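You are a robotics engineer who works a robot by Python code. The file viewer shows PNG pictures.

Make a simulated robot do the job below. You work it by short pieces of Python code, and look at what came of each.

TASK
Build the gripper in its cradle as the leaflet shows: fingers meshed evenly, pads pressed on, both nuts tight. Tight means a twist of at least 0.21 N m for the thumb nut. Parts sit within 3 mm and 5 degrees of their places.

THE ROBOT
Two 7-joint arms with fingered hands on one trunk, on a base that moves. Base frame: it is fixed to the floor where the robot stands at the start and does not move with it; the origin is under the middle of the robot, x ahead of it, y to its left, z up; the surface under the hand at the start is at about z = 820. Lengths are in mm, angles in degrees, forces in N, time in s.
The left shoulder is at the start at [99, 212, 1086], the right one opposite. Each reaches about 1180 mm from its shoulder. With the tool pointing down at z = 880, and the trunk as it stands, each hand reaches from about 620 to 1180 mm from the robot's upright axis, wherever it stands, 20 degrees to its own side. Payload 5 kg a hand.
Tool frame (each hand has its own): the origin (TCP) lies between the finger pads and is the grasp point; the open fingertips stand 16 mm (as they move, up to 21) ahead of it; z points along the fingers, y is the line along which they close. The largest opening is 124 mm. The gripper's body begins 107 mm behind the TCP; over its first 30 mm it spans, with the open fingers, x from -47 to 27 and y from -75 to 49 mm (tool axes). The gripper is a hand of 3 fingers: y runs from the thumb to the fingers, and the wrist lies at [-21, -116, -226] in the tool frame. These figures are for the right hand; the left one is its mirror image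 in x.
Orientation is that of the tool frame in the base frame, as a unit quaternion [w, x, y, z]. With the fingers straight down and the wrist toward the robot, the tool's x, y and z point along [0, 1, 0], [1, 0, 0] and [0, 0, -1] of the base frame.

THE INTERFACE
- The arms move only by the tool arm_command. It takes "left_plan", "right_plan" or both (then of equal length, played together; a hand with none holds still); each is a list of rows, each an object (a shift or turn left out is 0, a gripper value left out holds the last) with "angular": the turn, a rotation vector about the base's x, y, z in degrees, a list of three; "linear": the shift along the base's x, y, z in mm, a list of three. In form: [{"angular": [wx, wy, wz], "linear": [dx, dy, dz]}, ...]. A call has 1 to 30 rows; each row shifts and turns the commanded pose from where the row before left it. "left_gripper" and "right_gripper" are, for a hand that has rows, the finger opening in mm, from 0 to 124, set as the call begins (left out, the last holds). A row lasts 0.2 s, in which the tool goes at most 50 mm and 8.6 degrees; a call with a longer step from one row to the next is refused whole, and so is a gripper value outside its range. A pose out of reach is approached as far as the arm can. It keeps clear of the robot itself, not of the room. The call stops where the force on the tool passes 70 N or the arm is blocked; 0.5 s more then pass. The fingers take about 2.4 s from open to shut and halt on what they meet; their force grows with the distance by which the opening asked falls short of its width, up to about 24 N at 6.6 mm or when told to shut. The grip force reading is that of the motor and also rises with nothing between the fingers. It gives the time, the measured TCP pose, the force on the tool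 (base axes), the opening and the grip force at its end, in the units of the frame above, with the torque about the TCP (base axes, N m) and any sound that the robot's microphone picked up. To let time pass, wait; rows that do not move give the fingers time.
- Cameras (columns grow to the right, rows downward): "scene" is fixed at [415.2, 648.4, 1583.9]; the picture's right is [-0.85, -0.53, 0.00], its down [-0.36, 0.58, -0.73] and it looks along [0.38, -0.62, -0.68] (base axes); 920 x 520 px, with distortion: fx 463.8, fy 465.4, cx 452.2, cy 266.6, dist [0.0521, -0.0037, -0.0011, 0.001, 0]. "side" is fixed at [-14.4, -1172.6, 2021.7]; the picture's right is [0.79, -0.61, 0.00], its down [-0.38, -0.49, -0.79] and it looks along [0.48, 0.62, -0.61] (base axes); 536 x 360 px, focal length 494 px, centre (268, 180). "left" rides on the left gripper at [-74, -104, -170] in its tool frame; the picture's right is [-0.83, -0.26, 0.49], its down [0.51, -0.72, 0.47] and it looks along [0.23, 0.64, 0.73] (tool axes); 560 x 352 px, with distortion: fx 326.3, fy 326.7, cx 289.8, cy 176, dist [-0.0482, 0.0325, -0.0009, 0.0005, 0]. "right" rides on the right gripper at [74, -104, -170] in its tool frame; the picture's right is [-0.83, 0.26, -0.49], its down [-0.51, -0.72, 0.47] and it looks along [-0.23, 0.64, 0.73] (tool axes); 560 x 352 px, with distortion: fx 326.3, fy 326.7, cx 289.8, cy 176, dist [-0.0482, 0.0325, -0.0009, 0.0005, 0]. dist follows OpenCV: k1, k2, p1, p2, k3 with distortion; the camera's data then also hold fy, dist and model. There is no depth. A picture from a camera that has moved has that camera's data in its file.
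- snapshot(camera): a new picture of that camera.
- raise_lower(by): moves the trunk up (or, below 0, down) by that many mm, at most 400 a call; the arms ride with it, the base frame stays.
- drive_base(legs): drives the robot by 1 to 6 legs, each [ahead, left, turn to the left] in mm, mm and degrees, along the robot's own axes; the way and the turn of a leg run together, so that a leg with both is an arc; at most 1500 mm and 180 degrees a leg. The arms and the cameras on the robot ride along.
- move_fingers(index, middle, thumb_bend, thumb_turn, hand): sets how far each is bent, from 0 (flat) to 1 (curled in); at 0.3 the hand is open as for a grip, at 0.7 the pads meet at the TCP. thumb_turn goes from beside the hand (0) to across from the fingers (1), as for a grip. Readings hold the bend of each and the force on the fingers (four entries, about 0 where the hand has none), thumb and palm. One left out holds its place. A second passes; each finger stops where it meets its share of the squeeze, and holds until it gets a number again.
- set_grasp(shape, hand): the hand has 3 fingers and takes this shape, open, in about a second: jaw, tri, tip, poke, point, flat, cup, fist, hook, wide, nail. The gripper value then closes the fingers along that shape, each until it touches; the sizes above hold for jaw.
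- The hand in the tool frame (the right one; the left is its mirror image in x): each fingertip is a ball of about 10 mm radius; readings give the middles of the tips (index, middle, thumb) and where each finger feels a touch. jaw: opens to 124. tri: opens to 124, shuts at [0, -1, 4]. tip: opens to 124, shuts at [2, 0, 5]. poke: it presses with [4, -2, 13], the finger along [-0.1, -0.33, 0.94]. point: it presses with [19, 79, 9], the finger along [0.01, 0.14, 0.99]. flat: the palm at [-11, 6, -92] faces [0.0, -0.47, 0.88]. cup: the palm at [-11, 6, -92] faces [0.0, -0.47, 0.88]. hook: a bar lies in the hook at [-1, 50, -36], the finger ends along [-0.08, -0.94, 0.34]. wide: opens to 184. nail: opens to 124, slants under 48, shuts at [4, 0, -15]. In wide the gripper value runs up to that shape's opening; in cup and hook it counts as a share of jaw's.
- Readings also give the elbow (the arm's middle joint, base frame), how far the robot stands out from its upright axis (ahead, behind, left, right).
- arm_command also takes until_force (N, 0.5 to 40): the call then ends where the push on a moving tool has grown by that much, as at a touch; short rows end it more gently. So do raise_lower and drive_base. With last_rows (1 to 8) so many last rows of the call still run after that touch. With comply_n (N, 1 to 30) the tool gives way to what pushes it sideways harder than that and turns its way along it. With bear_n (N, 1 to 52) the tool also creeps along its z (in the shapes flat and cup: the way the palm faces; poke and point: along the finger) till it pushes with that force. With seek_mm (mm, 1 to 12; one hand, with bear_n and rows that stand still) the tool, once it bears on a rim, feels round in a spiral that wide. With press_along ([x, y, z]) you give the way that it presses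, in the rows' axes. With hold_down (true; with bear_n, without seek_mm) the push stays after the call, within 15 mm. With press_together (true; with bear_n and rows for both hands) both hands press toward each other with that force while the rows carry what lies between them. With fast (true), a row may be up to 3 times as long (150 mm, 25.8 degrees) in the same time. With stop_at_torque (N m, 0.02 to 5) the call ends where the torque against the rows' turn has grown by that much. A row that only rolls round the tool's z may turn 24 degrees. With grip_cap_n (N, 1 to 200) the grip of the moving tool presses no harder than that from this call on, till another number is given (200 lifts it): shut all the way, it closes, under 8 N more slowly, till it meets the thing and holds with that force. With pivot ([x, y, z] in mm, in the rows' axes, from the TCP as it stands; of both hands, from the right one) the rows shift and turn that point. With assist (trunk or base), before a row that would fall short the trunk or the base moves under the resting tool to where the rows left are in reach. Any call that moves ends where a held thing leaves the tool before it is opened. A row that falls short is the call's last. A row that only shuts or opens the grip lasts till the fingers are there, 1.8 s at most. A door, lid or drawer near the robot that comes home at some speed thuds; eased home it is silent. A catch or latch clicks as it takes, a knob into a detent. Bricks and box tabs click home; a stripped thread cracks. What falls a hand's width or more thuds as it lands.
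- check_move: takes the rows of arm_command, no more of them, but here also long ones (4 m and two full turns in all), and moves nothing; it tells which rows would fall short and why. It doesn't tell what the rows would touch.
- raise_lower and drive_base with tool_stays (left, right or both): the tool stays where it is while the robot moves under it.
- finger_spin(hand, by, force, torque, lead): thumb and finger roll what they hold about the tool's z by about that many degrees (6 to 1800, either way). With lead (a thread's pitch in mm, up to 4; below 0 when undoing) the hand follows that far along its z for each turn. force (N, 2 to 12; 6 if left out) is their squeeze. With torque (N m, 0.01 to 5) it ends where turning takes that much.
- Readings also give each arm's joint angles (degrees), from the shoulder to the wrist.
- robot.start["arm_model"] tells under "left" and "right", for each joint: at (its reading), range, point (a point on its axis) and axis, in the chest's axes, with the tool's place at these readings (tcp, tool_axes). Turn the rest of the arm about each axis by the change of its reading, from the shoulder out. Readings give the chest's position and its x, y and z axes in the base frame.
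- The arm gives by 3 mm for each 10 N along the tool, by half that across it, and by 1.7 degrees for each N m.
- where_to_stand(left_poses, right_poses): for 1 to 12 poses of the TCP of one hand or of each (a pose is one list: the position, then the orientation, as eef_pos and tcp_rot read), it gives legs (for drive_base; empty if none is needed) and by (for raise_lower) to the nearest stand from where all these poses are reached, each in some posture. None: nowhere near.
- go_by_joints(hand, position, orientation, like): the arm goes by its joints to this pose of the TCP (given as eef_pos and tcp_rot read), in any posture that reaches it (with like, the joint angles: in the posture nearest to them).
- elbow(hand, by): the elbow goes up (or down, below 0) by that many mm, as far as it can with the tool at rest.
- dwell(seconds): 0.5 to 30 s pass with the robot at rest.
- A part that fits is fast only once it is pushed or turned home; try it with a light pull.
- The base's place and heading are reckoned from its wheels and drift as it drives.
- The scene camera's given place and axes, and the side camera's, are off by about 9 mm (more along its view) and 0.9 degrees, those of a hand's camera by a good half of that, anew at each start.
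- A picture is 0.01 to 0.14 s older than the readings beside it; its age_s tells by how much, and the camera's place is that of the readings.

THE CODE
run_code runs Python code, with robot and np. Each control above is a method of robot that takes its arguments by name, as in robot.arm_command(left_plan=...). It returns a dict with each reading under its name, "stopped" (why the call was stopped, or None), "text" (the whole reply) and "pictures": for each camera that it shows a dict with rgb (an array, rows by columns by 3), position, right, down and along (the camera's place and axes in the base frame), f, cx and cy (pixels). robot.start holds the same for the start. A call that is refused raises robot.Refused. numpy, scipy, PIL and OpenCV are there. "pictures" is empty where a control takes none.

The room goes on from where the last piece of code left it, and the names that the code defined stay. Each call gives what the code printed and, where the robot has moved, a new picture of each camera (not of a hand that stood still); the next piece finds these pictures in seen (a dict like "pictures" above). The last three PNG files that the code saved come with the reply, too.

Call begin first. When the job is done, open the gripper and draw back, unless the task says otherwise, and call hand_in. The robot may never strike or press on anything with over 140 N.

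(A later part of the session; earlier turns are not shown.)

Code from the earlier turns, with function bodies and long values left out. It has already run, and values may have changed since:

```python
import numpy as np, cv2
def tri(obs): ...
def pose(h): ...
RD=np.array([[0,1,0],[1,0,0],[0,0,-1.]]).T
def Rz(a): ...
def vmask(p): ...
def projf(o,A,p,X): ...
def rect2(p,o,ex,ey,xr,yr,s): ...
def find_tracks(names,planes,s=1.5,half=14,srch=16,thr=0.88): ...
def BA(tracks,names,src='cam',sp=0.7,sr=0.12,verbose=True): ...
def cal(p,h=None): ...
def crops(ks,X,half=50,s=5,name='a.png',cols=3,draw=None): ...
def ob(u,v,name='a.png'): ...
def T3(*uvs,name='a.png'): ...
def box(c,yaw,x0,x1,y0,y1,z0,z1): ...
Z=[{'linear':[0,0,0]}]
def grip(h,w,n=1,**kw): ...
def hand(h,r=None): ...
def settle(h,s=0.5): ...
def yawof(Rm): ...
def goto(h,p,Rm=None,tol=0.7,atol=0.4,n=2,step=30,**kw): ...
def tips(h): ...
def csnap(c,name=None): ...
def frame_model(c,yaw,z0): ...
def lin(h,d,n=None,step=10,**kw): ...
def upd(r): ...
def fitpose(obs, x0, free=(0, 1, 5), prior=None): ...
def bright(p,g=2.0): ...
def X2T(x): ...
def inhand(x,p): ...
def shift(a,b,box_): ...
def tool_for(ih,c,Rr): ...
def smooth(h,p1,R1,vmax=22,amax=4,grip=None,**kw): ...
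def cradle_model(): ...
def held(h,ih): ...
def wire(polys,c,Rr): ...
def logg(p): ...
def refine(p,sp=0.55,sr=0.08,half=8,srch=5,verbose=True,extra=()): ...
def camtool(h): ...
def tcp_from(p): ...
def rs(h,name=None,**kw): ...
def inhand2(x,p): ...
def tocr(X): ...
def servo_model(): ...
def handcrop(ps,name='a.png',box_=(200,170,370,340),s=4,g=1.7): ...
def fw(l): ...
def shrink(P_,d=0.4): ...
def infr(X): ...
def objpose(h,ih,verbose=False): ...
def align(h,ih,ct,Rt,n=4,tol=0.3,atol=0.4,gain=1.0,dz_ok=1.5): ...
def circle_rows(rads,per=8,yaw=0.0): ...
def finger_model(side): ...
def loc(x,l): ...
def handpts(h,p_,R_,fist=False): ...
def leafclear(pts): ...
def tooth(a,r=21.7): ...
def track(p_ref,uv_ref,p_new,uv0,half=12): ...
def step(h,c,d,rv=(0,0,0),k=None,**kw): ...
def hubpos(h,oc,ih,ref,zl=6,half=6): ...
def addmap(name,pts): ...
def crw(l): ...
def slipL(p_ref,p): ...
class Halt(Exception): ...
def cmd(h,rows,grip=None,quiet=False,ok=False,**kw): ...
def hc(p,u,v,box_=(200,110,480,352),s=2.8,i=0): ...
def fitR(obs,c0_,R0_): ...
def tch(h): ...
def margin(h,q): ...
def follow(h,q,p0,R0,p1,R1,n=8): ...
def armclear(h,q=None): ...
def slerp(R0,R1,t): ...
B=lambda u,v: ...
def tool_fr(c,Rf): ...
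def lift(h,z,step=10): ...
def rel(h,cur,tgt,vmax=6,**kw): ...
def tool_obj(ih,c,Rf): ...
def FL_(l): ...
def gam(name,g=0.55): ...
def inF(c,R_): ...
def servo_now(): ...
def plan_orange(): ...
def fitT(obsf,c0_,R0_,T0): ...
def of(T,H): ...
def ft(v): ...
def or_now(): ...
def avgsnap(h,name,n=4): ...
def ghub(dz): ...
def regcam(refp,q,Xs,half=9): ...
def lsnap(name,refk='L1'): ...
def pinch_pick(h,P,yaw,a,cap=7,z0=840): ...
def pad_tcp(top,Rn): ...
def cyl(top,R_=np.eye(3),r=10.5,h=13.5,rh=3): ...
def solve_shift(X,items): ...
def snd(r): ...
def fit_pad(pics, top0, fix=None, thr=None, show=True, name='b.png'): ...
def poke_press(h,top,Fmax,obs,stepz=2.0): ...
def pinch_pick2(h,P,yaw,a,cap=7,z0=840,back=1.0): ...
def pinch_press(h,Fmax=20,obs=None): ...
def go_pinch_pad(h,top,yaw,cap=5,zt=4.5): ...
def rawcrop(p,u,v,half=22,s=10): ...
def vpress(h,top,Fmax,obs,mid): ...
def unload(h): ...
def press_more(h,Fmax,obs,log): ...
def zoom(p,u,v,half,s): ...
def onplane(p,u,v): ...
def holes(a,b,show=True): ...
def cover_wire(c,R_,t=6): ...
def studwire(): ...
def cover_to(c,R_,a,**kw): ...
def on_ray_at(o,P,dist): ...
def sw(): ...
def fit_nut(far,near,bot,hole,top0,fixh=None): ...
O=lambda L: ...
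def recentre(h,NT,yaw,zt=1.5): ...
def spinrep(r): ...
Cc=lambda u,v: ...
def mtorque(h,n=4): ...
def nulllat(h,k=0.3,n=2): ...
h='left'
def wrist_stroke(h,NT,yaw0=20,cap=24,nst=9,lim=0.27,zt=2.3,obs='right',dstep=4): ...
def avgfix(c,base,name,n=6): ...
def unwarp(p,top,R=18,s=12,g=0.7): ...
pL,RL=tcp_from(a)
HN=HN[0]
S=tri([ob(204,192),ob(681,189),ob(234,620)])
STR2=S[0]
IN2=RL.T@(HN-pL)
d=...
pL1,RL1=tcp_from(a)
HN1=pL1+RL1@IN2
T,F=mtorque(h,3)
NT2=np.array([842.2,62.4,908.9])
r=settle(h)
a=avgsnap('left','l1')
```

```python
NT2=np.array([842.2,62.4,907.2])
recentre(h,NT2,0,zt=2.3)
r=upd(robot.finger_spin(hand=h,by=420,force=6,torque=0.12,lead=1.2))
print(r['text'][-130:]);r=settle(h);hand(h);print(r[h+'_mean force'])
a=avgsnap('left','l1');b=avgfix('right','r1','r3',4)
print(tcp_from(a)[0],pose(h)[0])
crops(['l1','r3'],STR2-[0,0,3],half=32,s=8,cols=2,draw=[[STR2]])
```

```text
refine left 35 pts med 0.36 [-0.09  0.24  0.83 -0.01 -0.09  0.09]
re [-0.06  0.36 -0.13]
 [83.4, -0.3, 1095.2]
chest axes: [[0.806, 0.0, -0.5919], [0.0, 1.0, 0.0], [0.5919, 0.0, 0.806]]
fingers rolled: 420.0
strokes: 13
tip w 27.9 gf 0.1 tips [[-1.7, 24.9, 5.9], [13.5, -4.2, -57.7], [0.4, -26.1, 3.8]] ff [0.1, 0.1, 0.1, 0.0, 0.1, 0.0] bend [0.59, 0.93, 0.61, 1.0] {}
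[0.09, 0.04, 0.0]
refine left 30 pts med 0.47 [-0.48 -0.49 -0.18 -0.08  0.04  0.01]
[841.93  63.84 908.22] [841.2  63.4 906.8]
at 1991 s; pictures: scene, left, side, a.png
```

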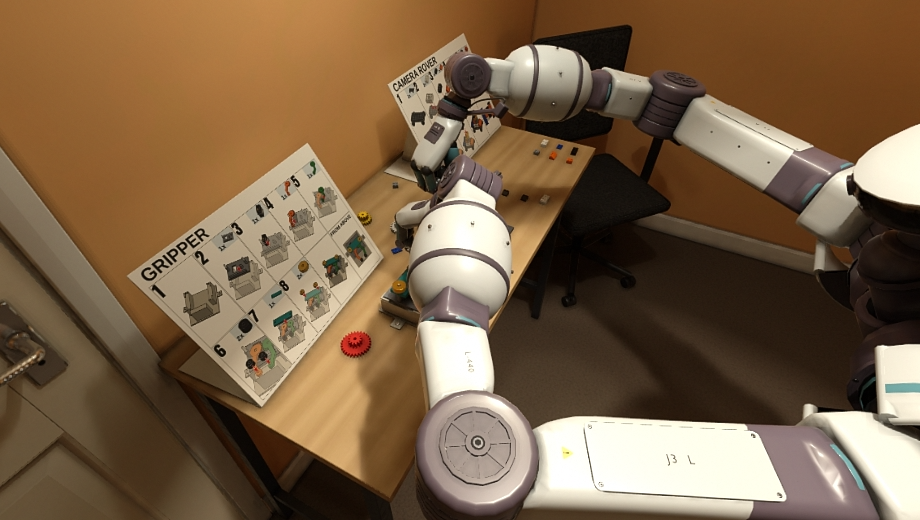

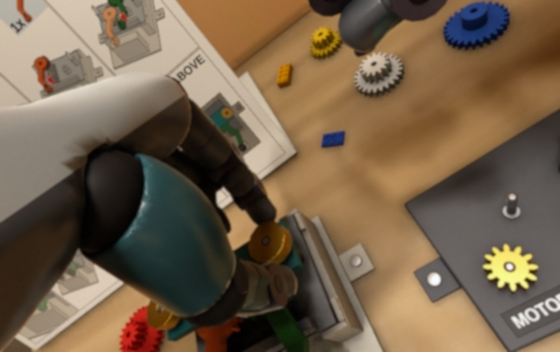

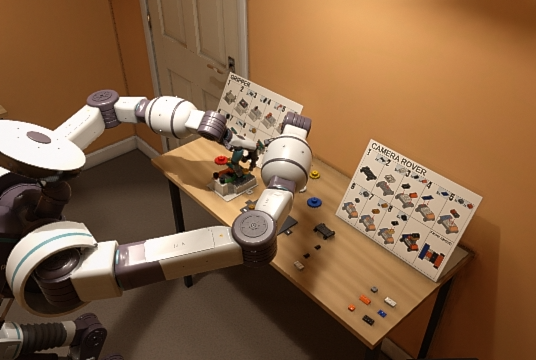

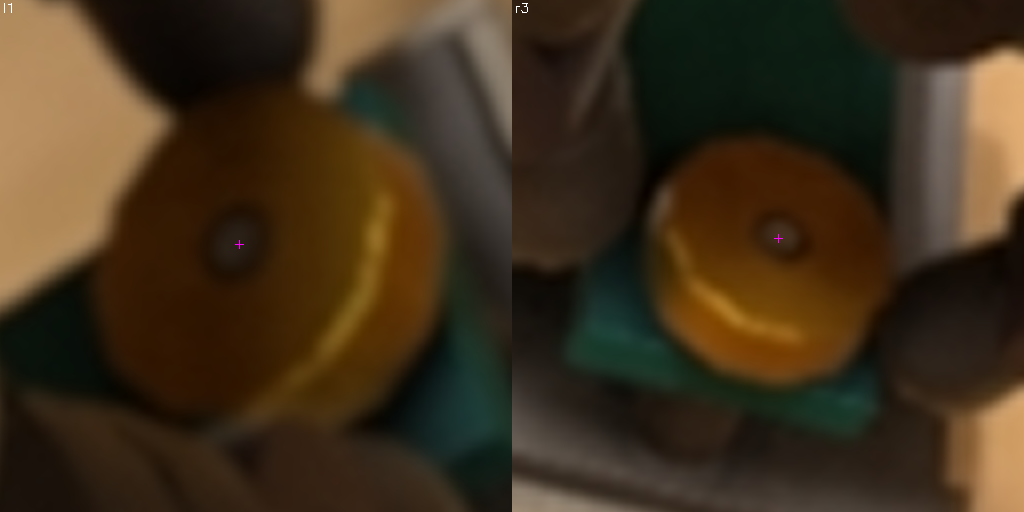

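```python
NT2=np.array([842.2,62.4,906.2])
recentre(h,NT2,0,zt=2.5)
r=upd(robot.finger_spin(hand=h,by=360,force=7,torque=0.13,lead=0.8))
print(r['text'][-150:]);r=settle(h);hand(h);print(r[h+'_mean force'])
a=avgsnap('left','l1');b=avgfix('right','r1','r4',4)
print(tcp_from(a)[0],pose(h)[0])
crops(['l1','r4'],STR2-[0,0,3],half=32,s=8,cols=2,draw=[[STR2]])
```

```text
refine left 30 pts med 0.46 [-0.49 -0.52 -0.19 -0.08  0.04  0.01]
re [ 0.58 -0.42  0.5 ]
2.0]
chest position: [83.4, -0.3, 1095.2]
chest axes: [[0.806, 0.0, -0.5919], [0.0, 1.0, 0.0], [0.5919, 0.0, 0.806]]
fingers rolled: 359.0
strokes: 13
tip w 27.2 gf 0.0 tips [[-1.8, 24.6, 6.2], [11.8, -4.2, -57.4], [-0.1, -26.2, 3.8]] ff [0.0, 0.0, 0.1, 0.2, 0.1, 0.1] bend [0.59, 0.93, 0.61, 1.0] {}
[-0.05, 0.01, 0.06]
refine left 30 pts med 0.48 [-0.43  0.26 -0.04 -0.05  0.02  0.06]
[842.31  63.49 910.66] [841.5  62.4 910.9]
at 2021 s; pictures: scene, side, a.png
```

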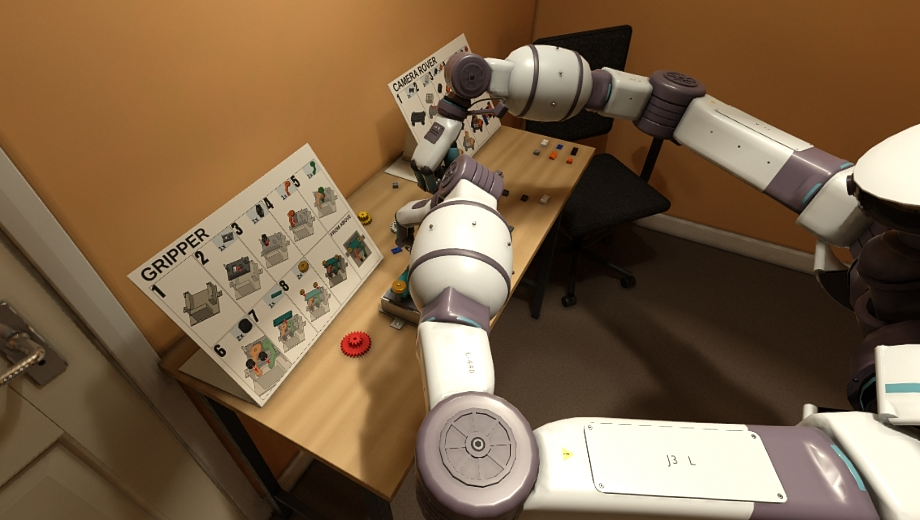

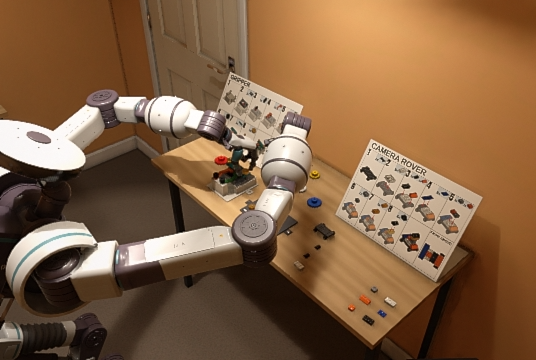

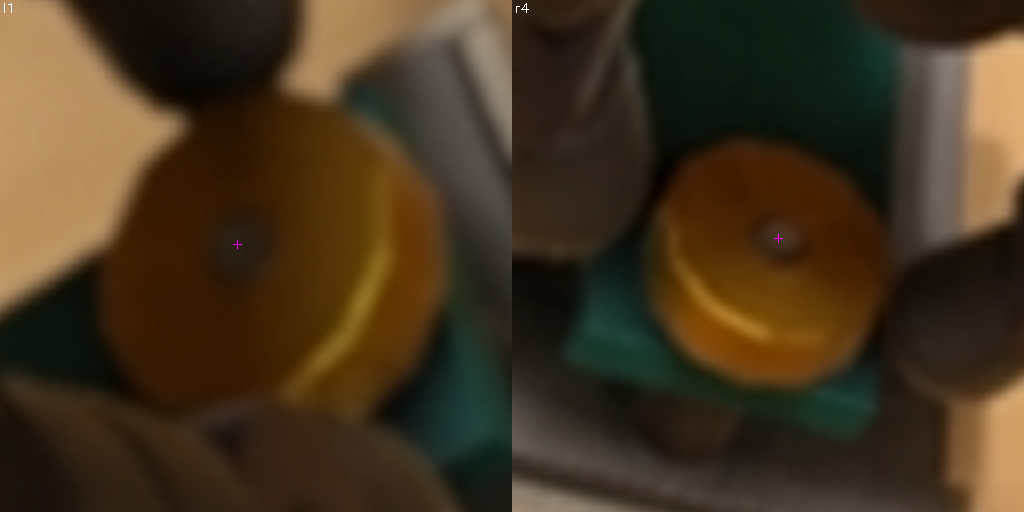

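```python
NT2=np.array([842.2,62.4,906.0])
T0=wrist_stroke(h,NT2,nst=8,lim=0.30)
```

```text
refine left 30 pts med 0.46 [-0.41  0.26 -0.06 -0.05  0.02  0.06]
re [-0.18 -0.04 -2.34]
refine left 49 pts med 0.21 [-1.01 -0.4   0.79 -0.03  0.03  0.02]
re [-0.5  -0.48 -0.35]
open [-0.01 -0.01  0.02] [-0.12  0.13 -0.03]
tip w 17.1 gf 23.4 tips [[-1.7, 17.9, 5.8], [11.9, -3.1, -71.2], [2.9, -20.9, 3.1]] ff [27.0, 0.0, 0.1, 0.0, 23.1, 0.1] bend [0.63, 1.0, 0.63, 1.0] {'left_touch': [[-1.8, 13.3, 6.0], None, [1.6, -13.3, 2.8]]}
0 [-0.01 -0.04 -0.2 ] [ 1.3  0.6 -0. ]
refine right 49 pts med 0.24 [ 0.42 -0.22 -1.34 -0.12  0.06 -0.1 ]
4 [-0.   -0.03 -0.04] [-0.   0.2 -0.1] [[-1.9, 12.0, 5.7], None, [-2.3, -12.9, 2.7]] {}
8 [ 0.03 -0.01  0.06] [-0.5  0.4 -0.1] [[-1.8, 11.9, 6.1], None, [-0.8, -14.6, 2.8]] {}
12 [ 0.01 -0.03  0.17] [ 0.5 -0.1 -0.2] [[-2.4, 11.7, 6.3], None, [-0.8, -14.1, 3.2]] {}
16 [ 0.03 -0.04  0.21] [-0.7 -0.2  0.1] [[-2.0, 12.5, 6.5], None, [0.0, -14.1, 3.3]] {}
20 [ 0.02 -0.05  0.22] [-0.  -1.4 -0.2] [[-1.7, 13.2, 6.3], None, [-0.5, -13.5, 3.0]] {}
24 [ 0.04 -0.04  0.29] [-0.2  0.3  0.1] [[-3.7, 13.1, 5.4], None, [0.0, -14.1, 2.3]] {}
28 [ 0.01 -0.06  0.24] [-0.  -0.8  0.2] [[-2.9, 13.1, 6.6], None, [0.1, -14.0, 3.7]] {}
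32 [ 0.   -0.05  0.28] [-0.4 -0.3  0.1] [[-3.4, 12.7, 5.6], None, [-0.1, -13.8, 2.8]] {}
tip w 16.7 gf 23.7 tips [[-2.0, 19.5, 5.8], [11.9, -3.1, -71.2], [-0.2, -21.7, 3.2]] ff [23.9, 0.1, 0.1, 0.0, 24.3, 0.1] bend [0.63, 1.0, 0.63, 1.0] {'left_touch': [[-3.4, 12.7, 5.6], None, [-0.1, -13.8, 2.8]]}
at 2065 s; pictures: scene, left, side, a.png
```

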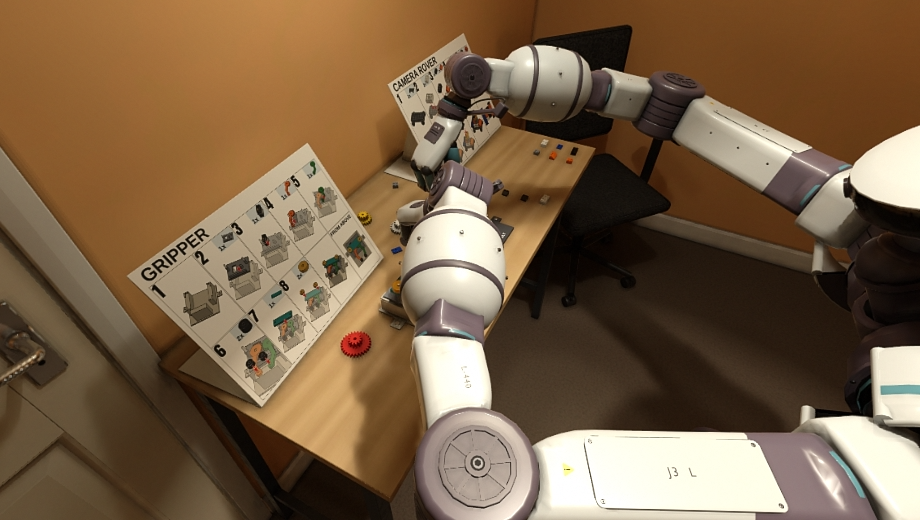

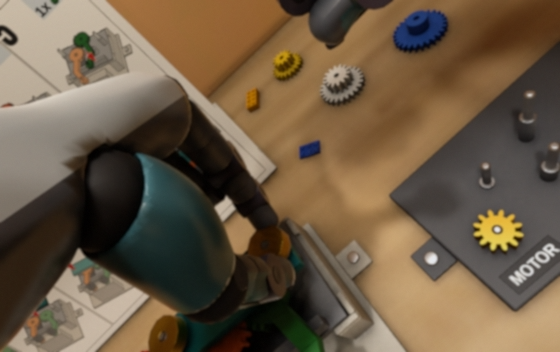

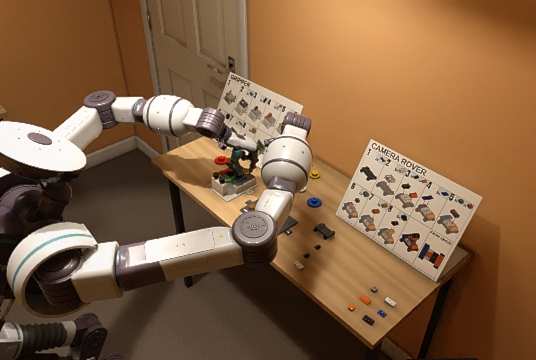

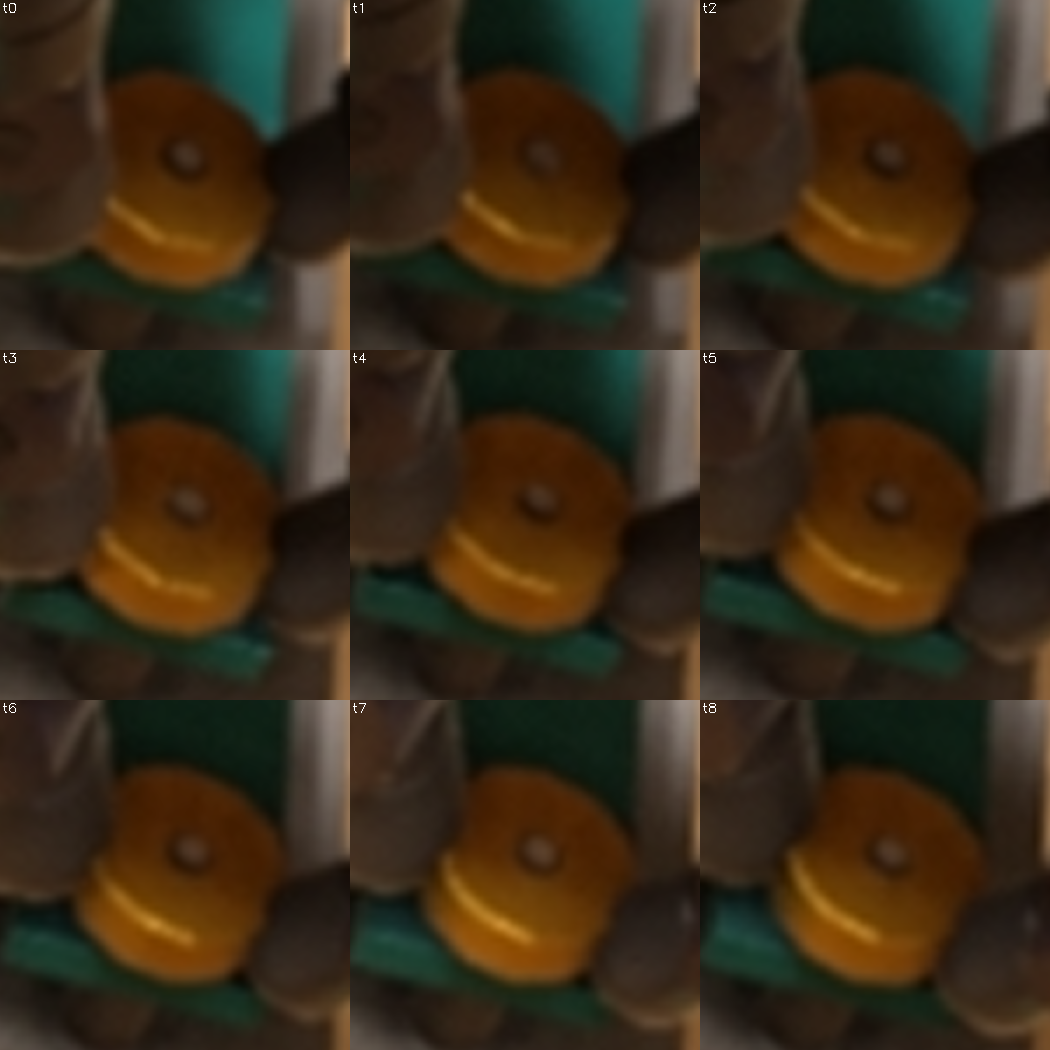

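```python
def more(h,T0,NT,n=3,lim=0.31,deg=3):
    ks=[];avgfix('right','t0','u_',2);ks.append('u_')
    T,F=mtorque(h,4)
    for i in range(n):
        d=np.clip([F[0]*0.15,F[1]*0.15,F[2]*0.2],-0.5,0.5)
        r=cmd(h,[{'angular':[0,0,-deg/2],'linear':(d/2).tolist()}]*2+Z,quiet=True,ok=True)
        T,F=mtorque(h,6);print((T-T0).round(3),F.round(1),tch(h),snd(r))
        avgfix('right','t0','u%d'%i,2);ks.append('u%d'%i)
        if T[2]-T0[2]>lim: break
    hand(h)
    crops(ks,NT-[0,0,4],half=25,s=7,cols=2)
more(h,T0,NT2,n=3,lim=0.32)
```

```text
[ 0.01 -0.06  0.27] [-0.1 -0.1 -0. ] [[-3.0, 13.3, 6.7], None, [-0.2, -13.7, 2.6]] {}
[-0.05  0.1  -0.03] [-10.5  -8.    8. ] [[-3.6, -6.8, 5.0], None, None] {}
[-0.02  0.09 -0.03] [-11.3  -4.4   9.2] None {}
tip w 0.0 gf 5.2 tips [[-6.4, -7.2, 0.6], [12.9, -4.1, -62.1], [4.1, -16.6, 5.2]] ff [0.0, 0.0, 0.1, 0.0, 0.0, 0.1] bend [0.73, 0.96, 0.7, 1.0] {}
at 2079 s; pictures: scene, right, left, side, a.png
```

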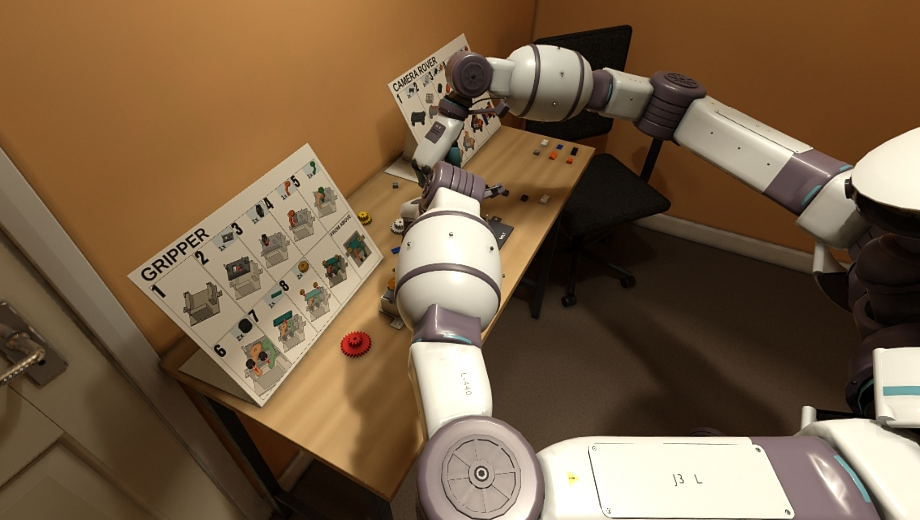

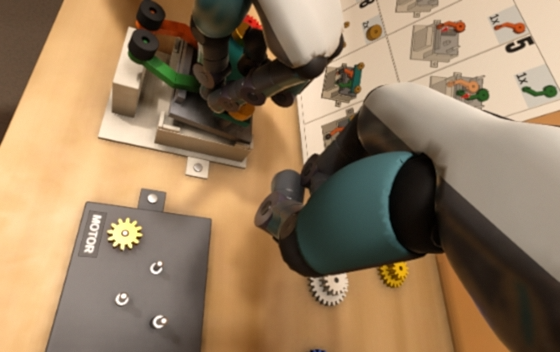

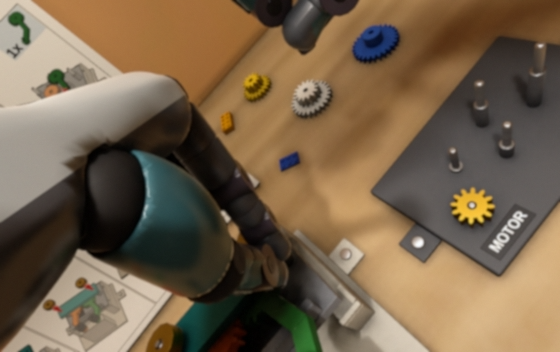

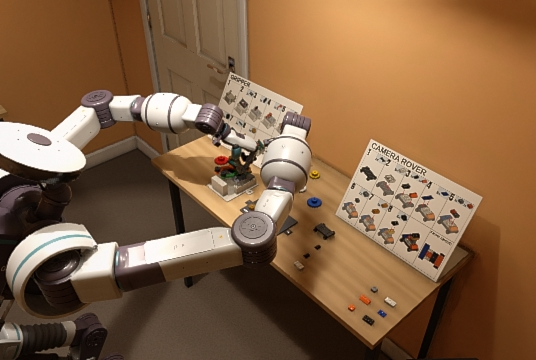

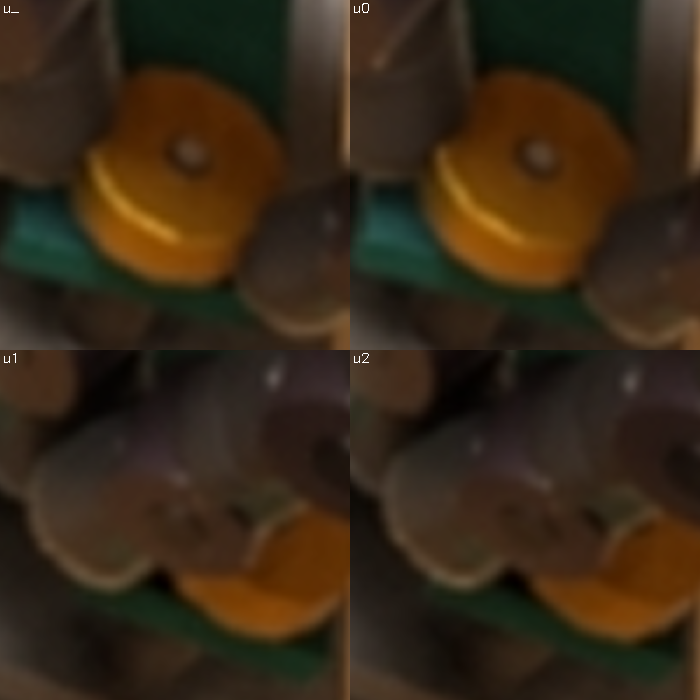

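```python
r=settle(h,1.0);hand(h);print(r[h+'_mean force'],r[h+'_ft_torque'],snd(r))
a=avgsnap('left','l1');b=avgsnap('right','r5');s_=csnap('side','s1')
pL,RL=tcp_from(a);print(pL,pose(h)[0]);
for t in r[h+'_tips'] if h+'_tips' in r else tips(h): print(pL+RL@np.array(t))
Xc=np.array([815,95,885.])
crops(['r2','r5'],Xc,half=100,s=3,cols=2,name='a.png')
crops(['s1'],Xc,half=45,s=9,cols=1,name='b.png')
```

```text
tip w 0.0 gf 5.2 tips [[-6.4, -7.2, 0.6], [12.9, -4.1, -62.1], [4.1, -16.6, 5.2]] ff [0.0, 0.1, 0.0, 0.0, 0.0, 0.0] bend [0.73, 0.96, 0.7, 1.0] {}
[-11.08, -4.21, 9.7] [0.01, 0.1, 0.0] {}
refine left 54 pts med 0.28 [ 0.21  0.2   0.87  0.06 -0.09  0.02]
refine right 42 pts med 0.18 [ 0.22  0.13  0.29  0.01 -0.1  -0.02]
[839.23  58.11 915.51] [838.   58.3 914.7]
[1185.35  809.84   -1.55]
[1204.77  812.82  -64.22]
[1195.81  800.41    3.08]
at 2080 s; pictures: scene, side, a.png, b.png
```

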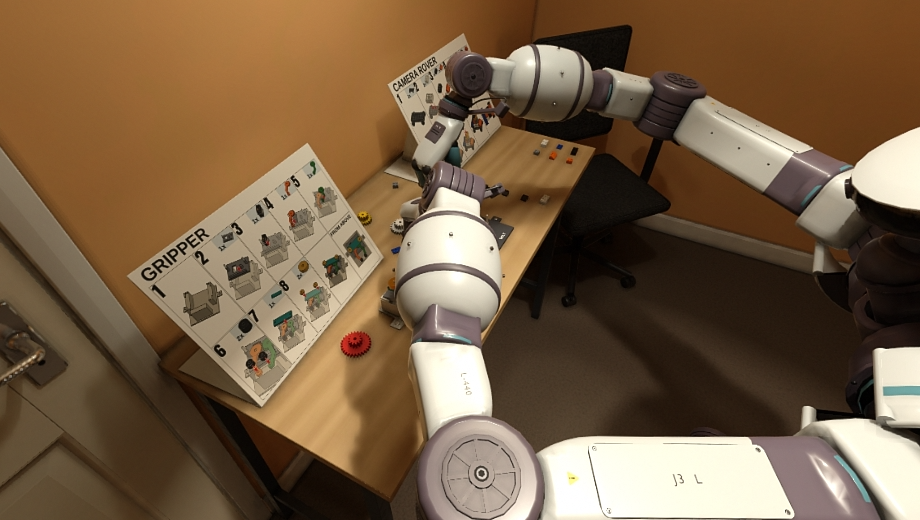

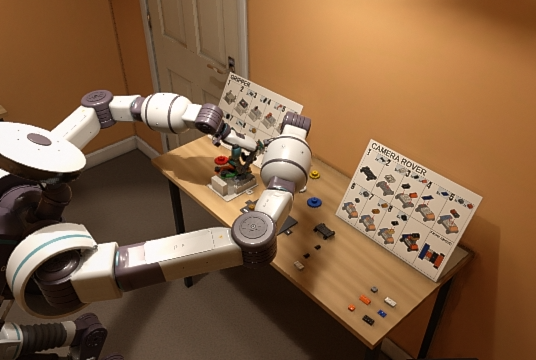

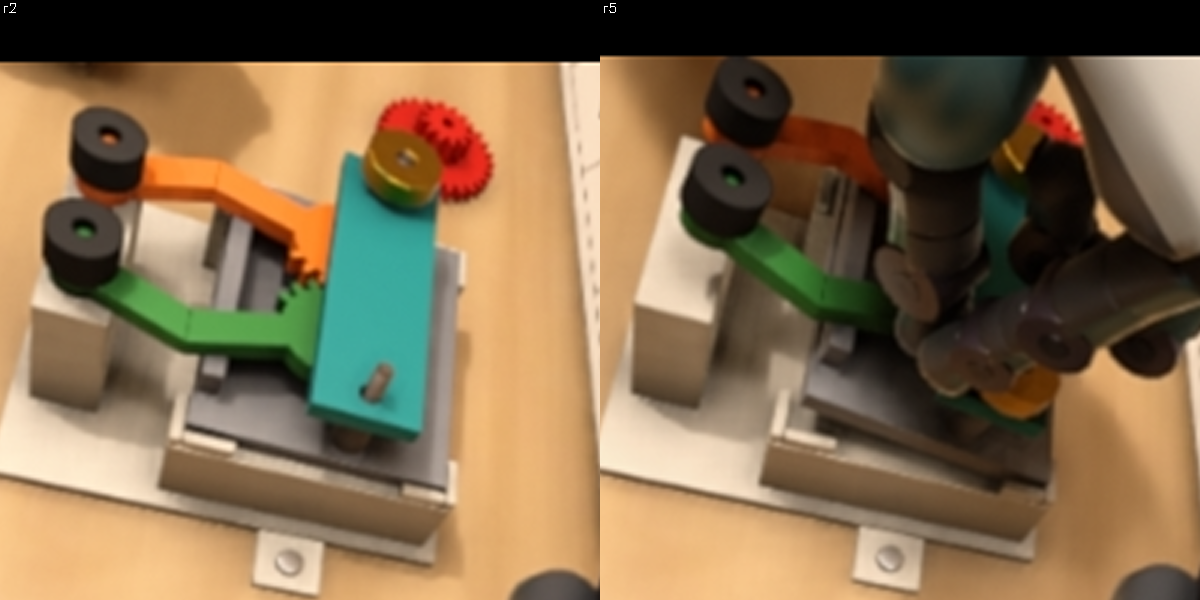

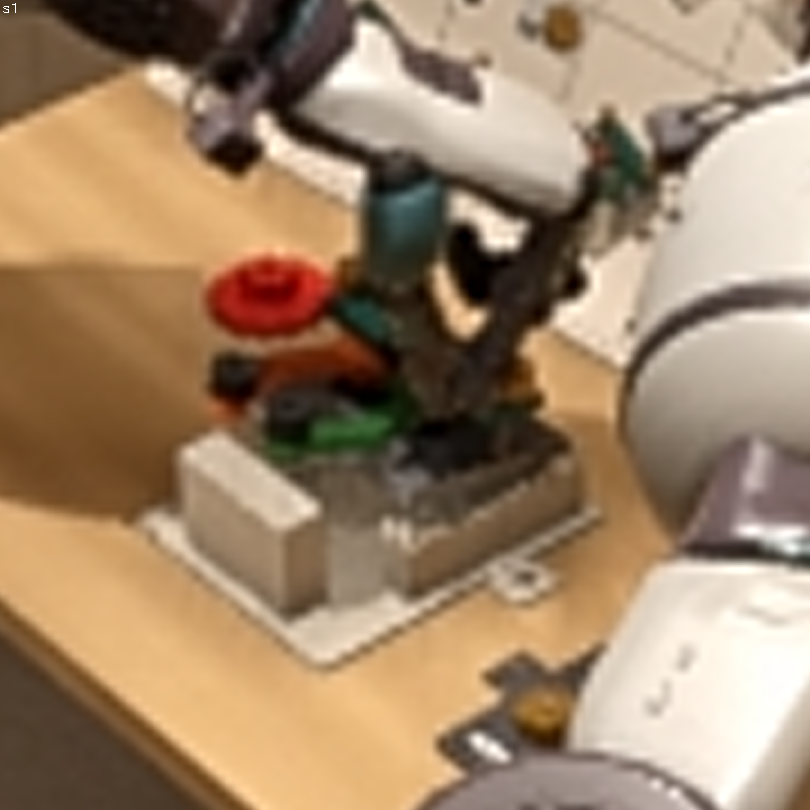

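```python
ks=[]
for i in range(10):
    lin(h,[-0.9,-0.2,0.8],n=1,quiet=True,ok=True);r=settle(h);print(i,pose(h)[0],r[h+'_mean force'],tch(h),snd(r))
    if i%3==0: avgfix('right','r5','w%d'%i,1);ks.append('w%d'%i)
crops(ks,Xc,half=100,s=3,cols=2,name='a.png')
```

```text
0 [837.7  58.4 914.7] [-10.79, -5.69, 9.61] None {}
1 [838.5  57.5 913.7] [-9.51, -5.16, 7.95] None {}
2 [835.6  58.5 916.1] [-9.32, -4.99, 7.36] None {}
3 [836.9  59.4 914.9] [-5.87, -3.16, 3.73] None {}
4 [835.6  58.  914.6] [-4.55, -3.86, 2.32] None {}
5 [835.2  58.1 914.6] [-3.69, -3.77, 1.82] None {}
6 [835.8  58.  915. ] [-2.67, -3.21, 0.0] None {}
t 2088.2 stop stopped in row 1 (left hand): the held thing left the tool; the commanded pose is now the measured one pos [833.7  58.3 917. ] F [-4.6 -0.7  4. ] T [0.0, 0.03, -0.03] w 0.0 gf 10.8 
7 [833.7  58.2 916.9] [-4.87, -0.73, 2.76] None {}
8 [833.3  58.3 917.1] [-4.17, -1.22, 1.76] None {}
9 [830.9  59.  916.9] [-3.83, -0.96, 1.01] None {}
at 2091 s; pictures: scene, left, side, a.png
```

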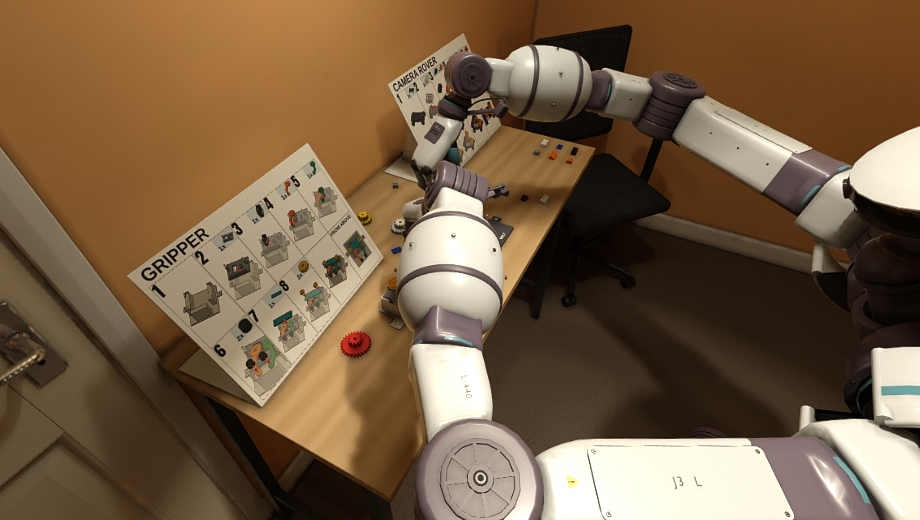

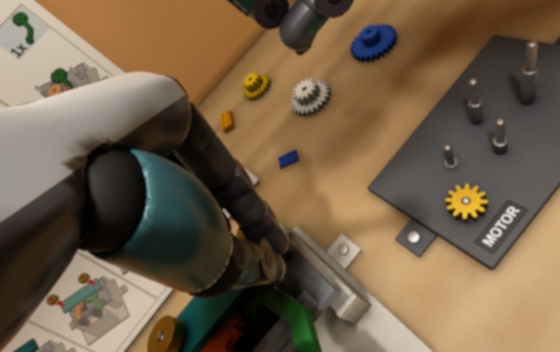

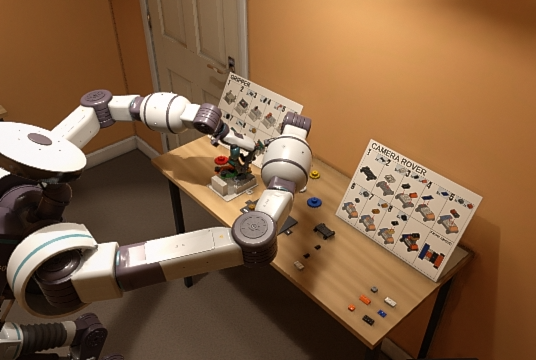

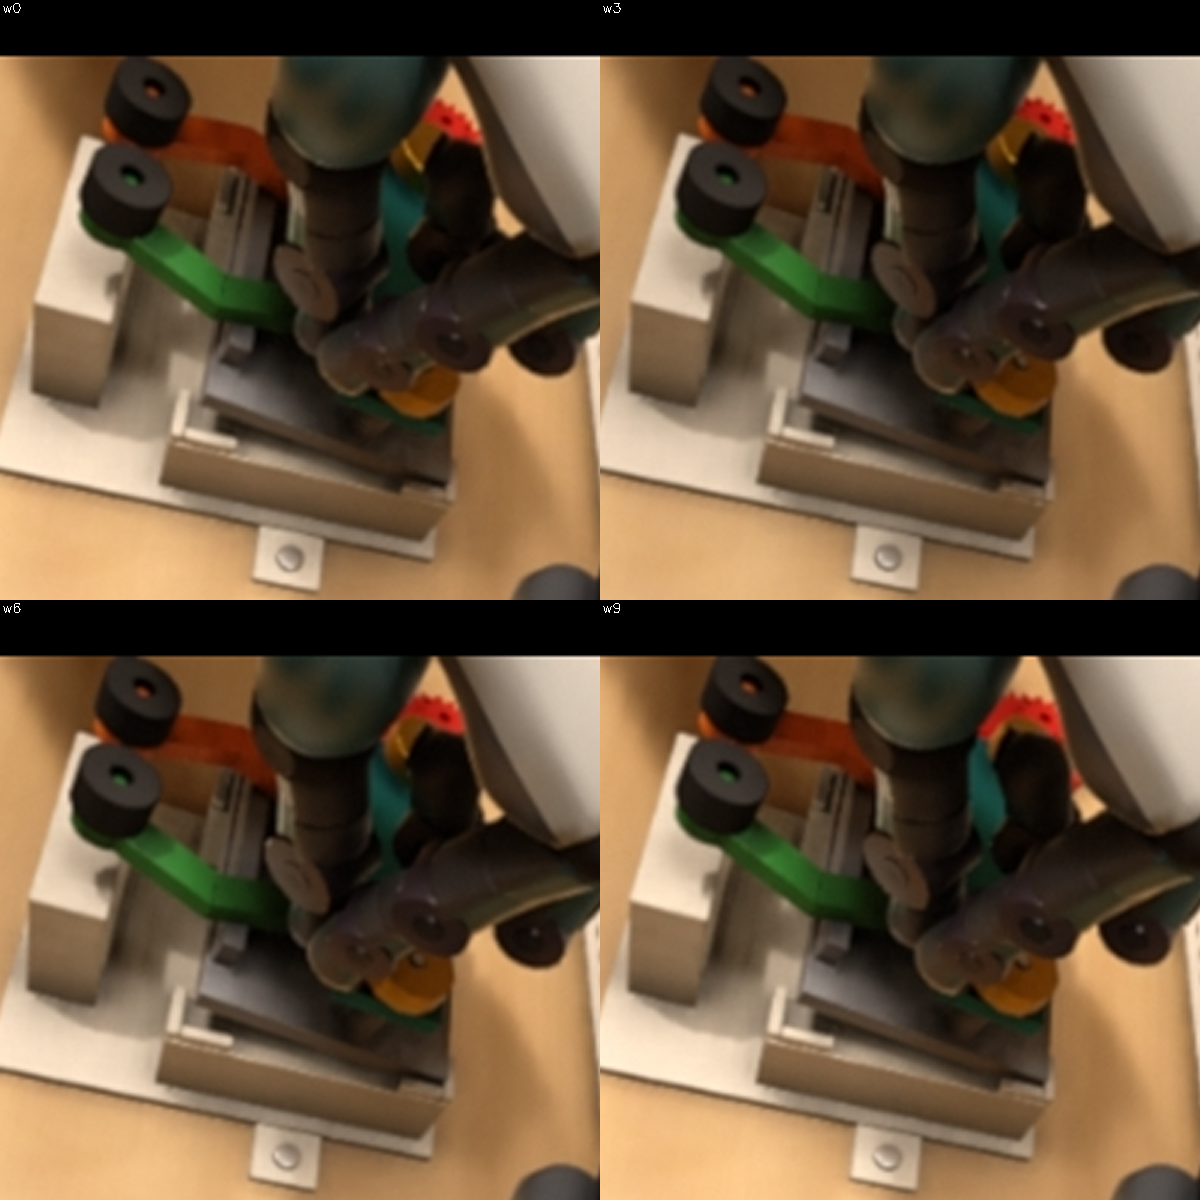

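```python
ks=[]
for i in range(12):
    lin(h,[-1.1,-0.1,0.8],n=1,quiet=True,ok=True);r=settle(h);print(i,pose(h)[0],r[h+'_mean force'],tch(h),snd(r))
    if i%3==2: avgfix('right','r5','w%d'%i,1);ks.append('w%d'%i)
    if np.linalg.norm(r[h+'_mean force'])>8: break
hand(h)
crops(ks,Xc,half=100,s=3,cols=2,name='a.png')
```

```text
0 [831.9  58.2 918.1] [-3.18, -0.68, 0.57] None {}
1 [830.3  58.8 917.3] [-2.25, -0.41, -0.18] None {}
2 [829.5  57.8 918.1] [-2.11, -1.14, -0.79] None {}
3 [826.8  58.3 919.4] [-2.56, -1.52, -0.19] None {}
4 [826.5  57.9 920.1] [-1.99, -1.01, -0.4] None {}
5 [824.4  58.8 922. ] [-1.94, -1.86, -0.57] None {}
6 [824.3  57.3 921.8] [-2.57, -1.25, -0.24] None {}
7 [823.4  58.1 922.9] [-0.14, -0.19, 0.11] None {}
8 [823.2  56.9 923.7] [-0.07, 0.19, 0.01] None {}
9 [822.3  57.1 923.9] [-0.3, 0.25, 0.35] None {}
10 [821.4  56.5 925.9] [-0.16, 0.06, -0.02] None {}
11 [818.6  57.9 925.2] [-0.21, 0.12, 0.17] None {}
tip w 0.0 gf 23.4 tips [[-4.0, 4.9, 5.6], [12.4, -4.7, -56.6], [2.7, -9.5, 4.2]] ff [0.1, 0.0, 0.0, 0.0, 0.0, 0.1] bend [0.68, 0.93, 0.7, 1.0] {}
at 2106 s; pictures: scene, left, side, a.png
```

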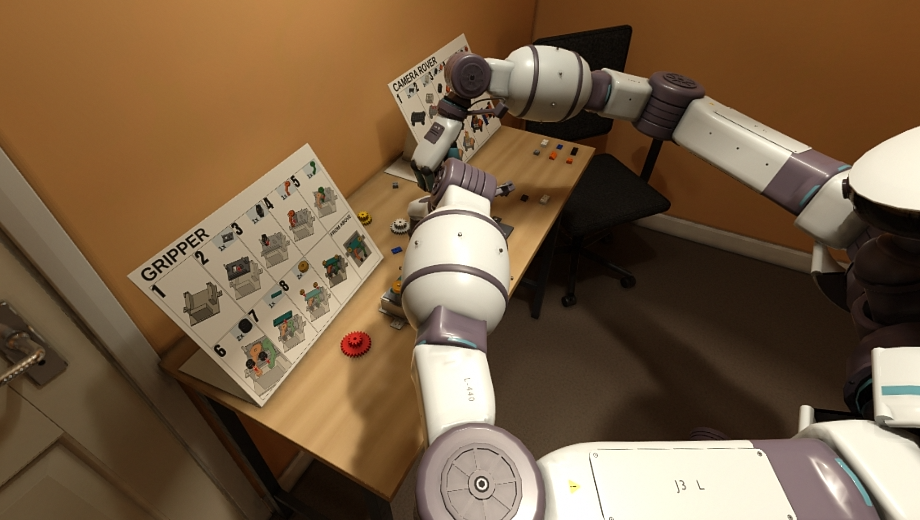

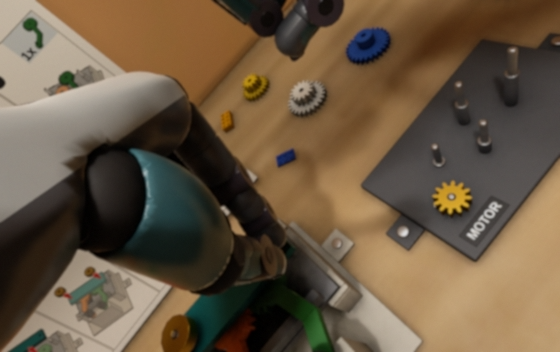

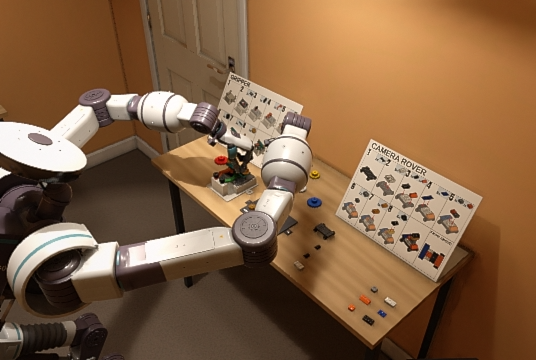

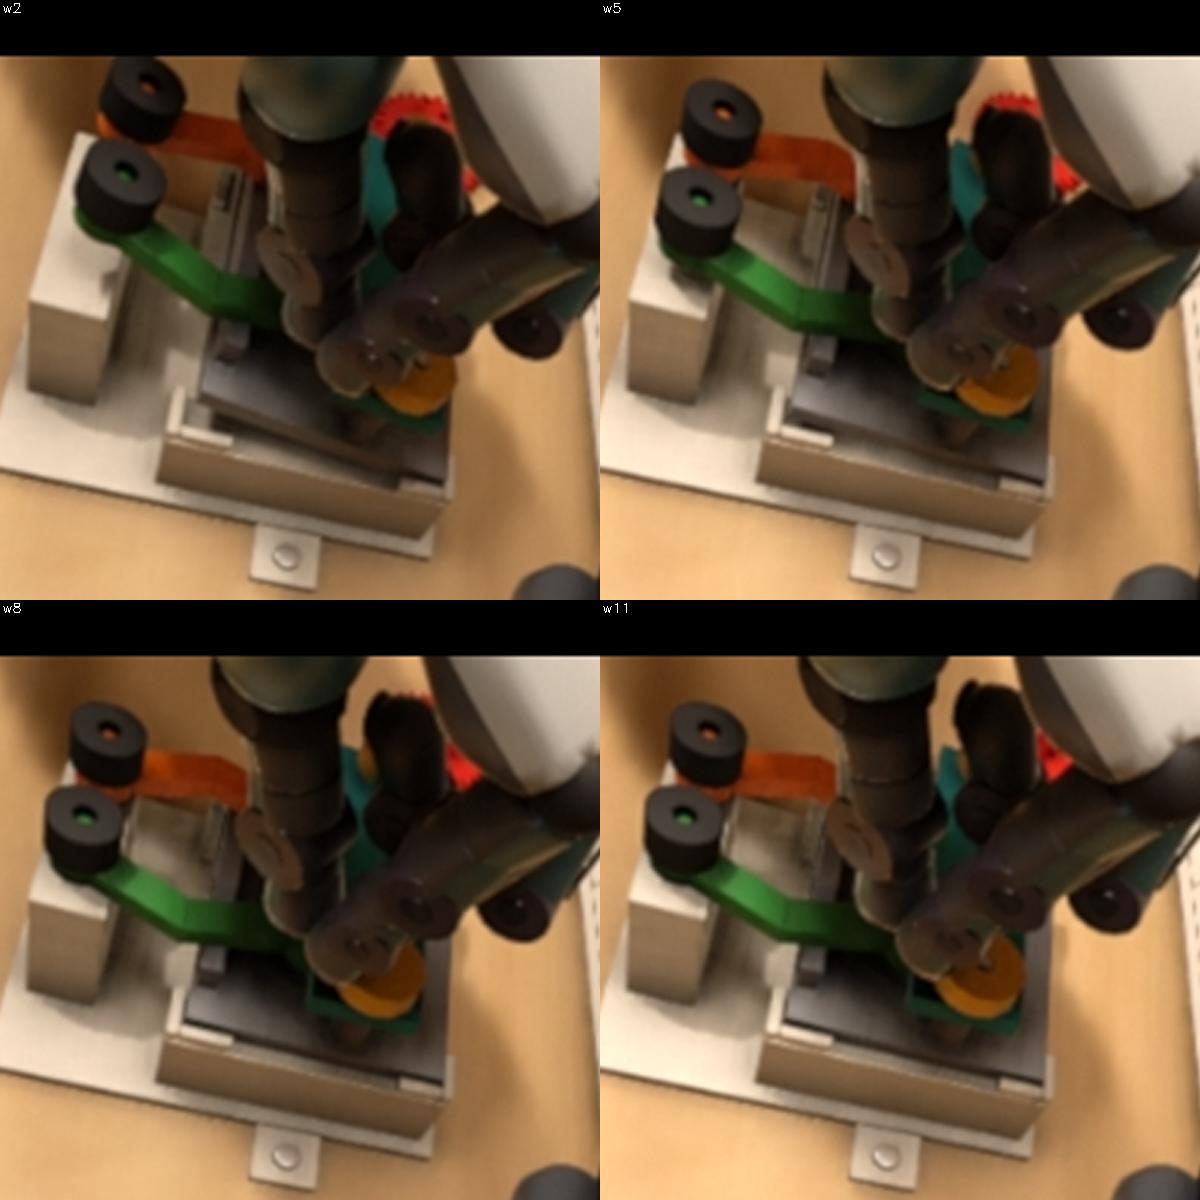

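```python
lift(h,965,step=5);settle(h);assert pose(h)[0][2]>958
grip(h,35,n=6,grip_cap_n=200,ok=True);settle(h);hand(h)
smooth(h,[835,150,975],Rz(-15)@RD,vmax=12,quiet=True);settle(h)
a=avgsnap('left','l1');b=avgsnap('right','r6')
crops(['r2','r6','la','l1'],Xc,half=100,s=3,cols=2,name='a.png')
```

```text
tip w 36.2 gf 0.1 tips [[-0.4, 27.2, 6.0], [12.4, -4.7, -56.6], [0.3, -28.5, 3.1]] ff [0.0, 0.0, 0.1, 0.0, 0.0, 0.0] bend [0.58, 0.93, 0.59, 1.0] {}
refine left 102 pts med 0.24 [-0.32 -0.32  0.2   0.04  0.04  0.02]
refine right 82 pts med 0.2 [ 0.15  0.39 -0.5   0.03 -0.01 -0.04]
at 2117 s; pictures: scene, left, side, a.png
```

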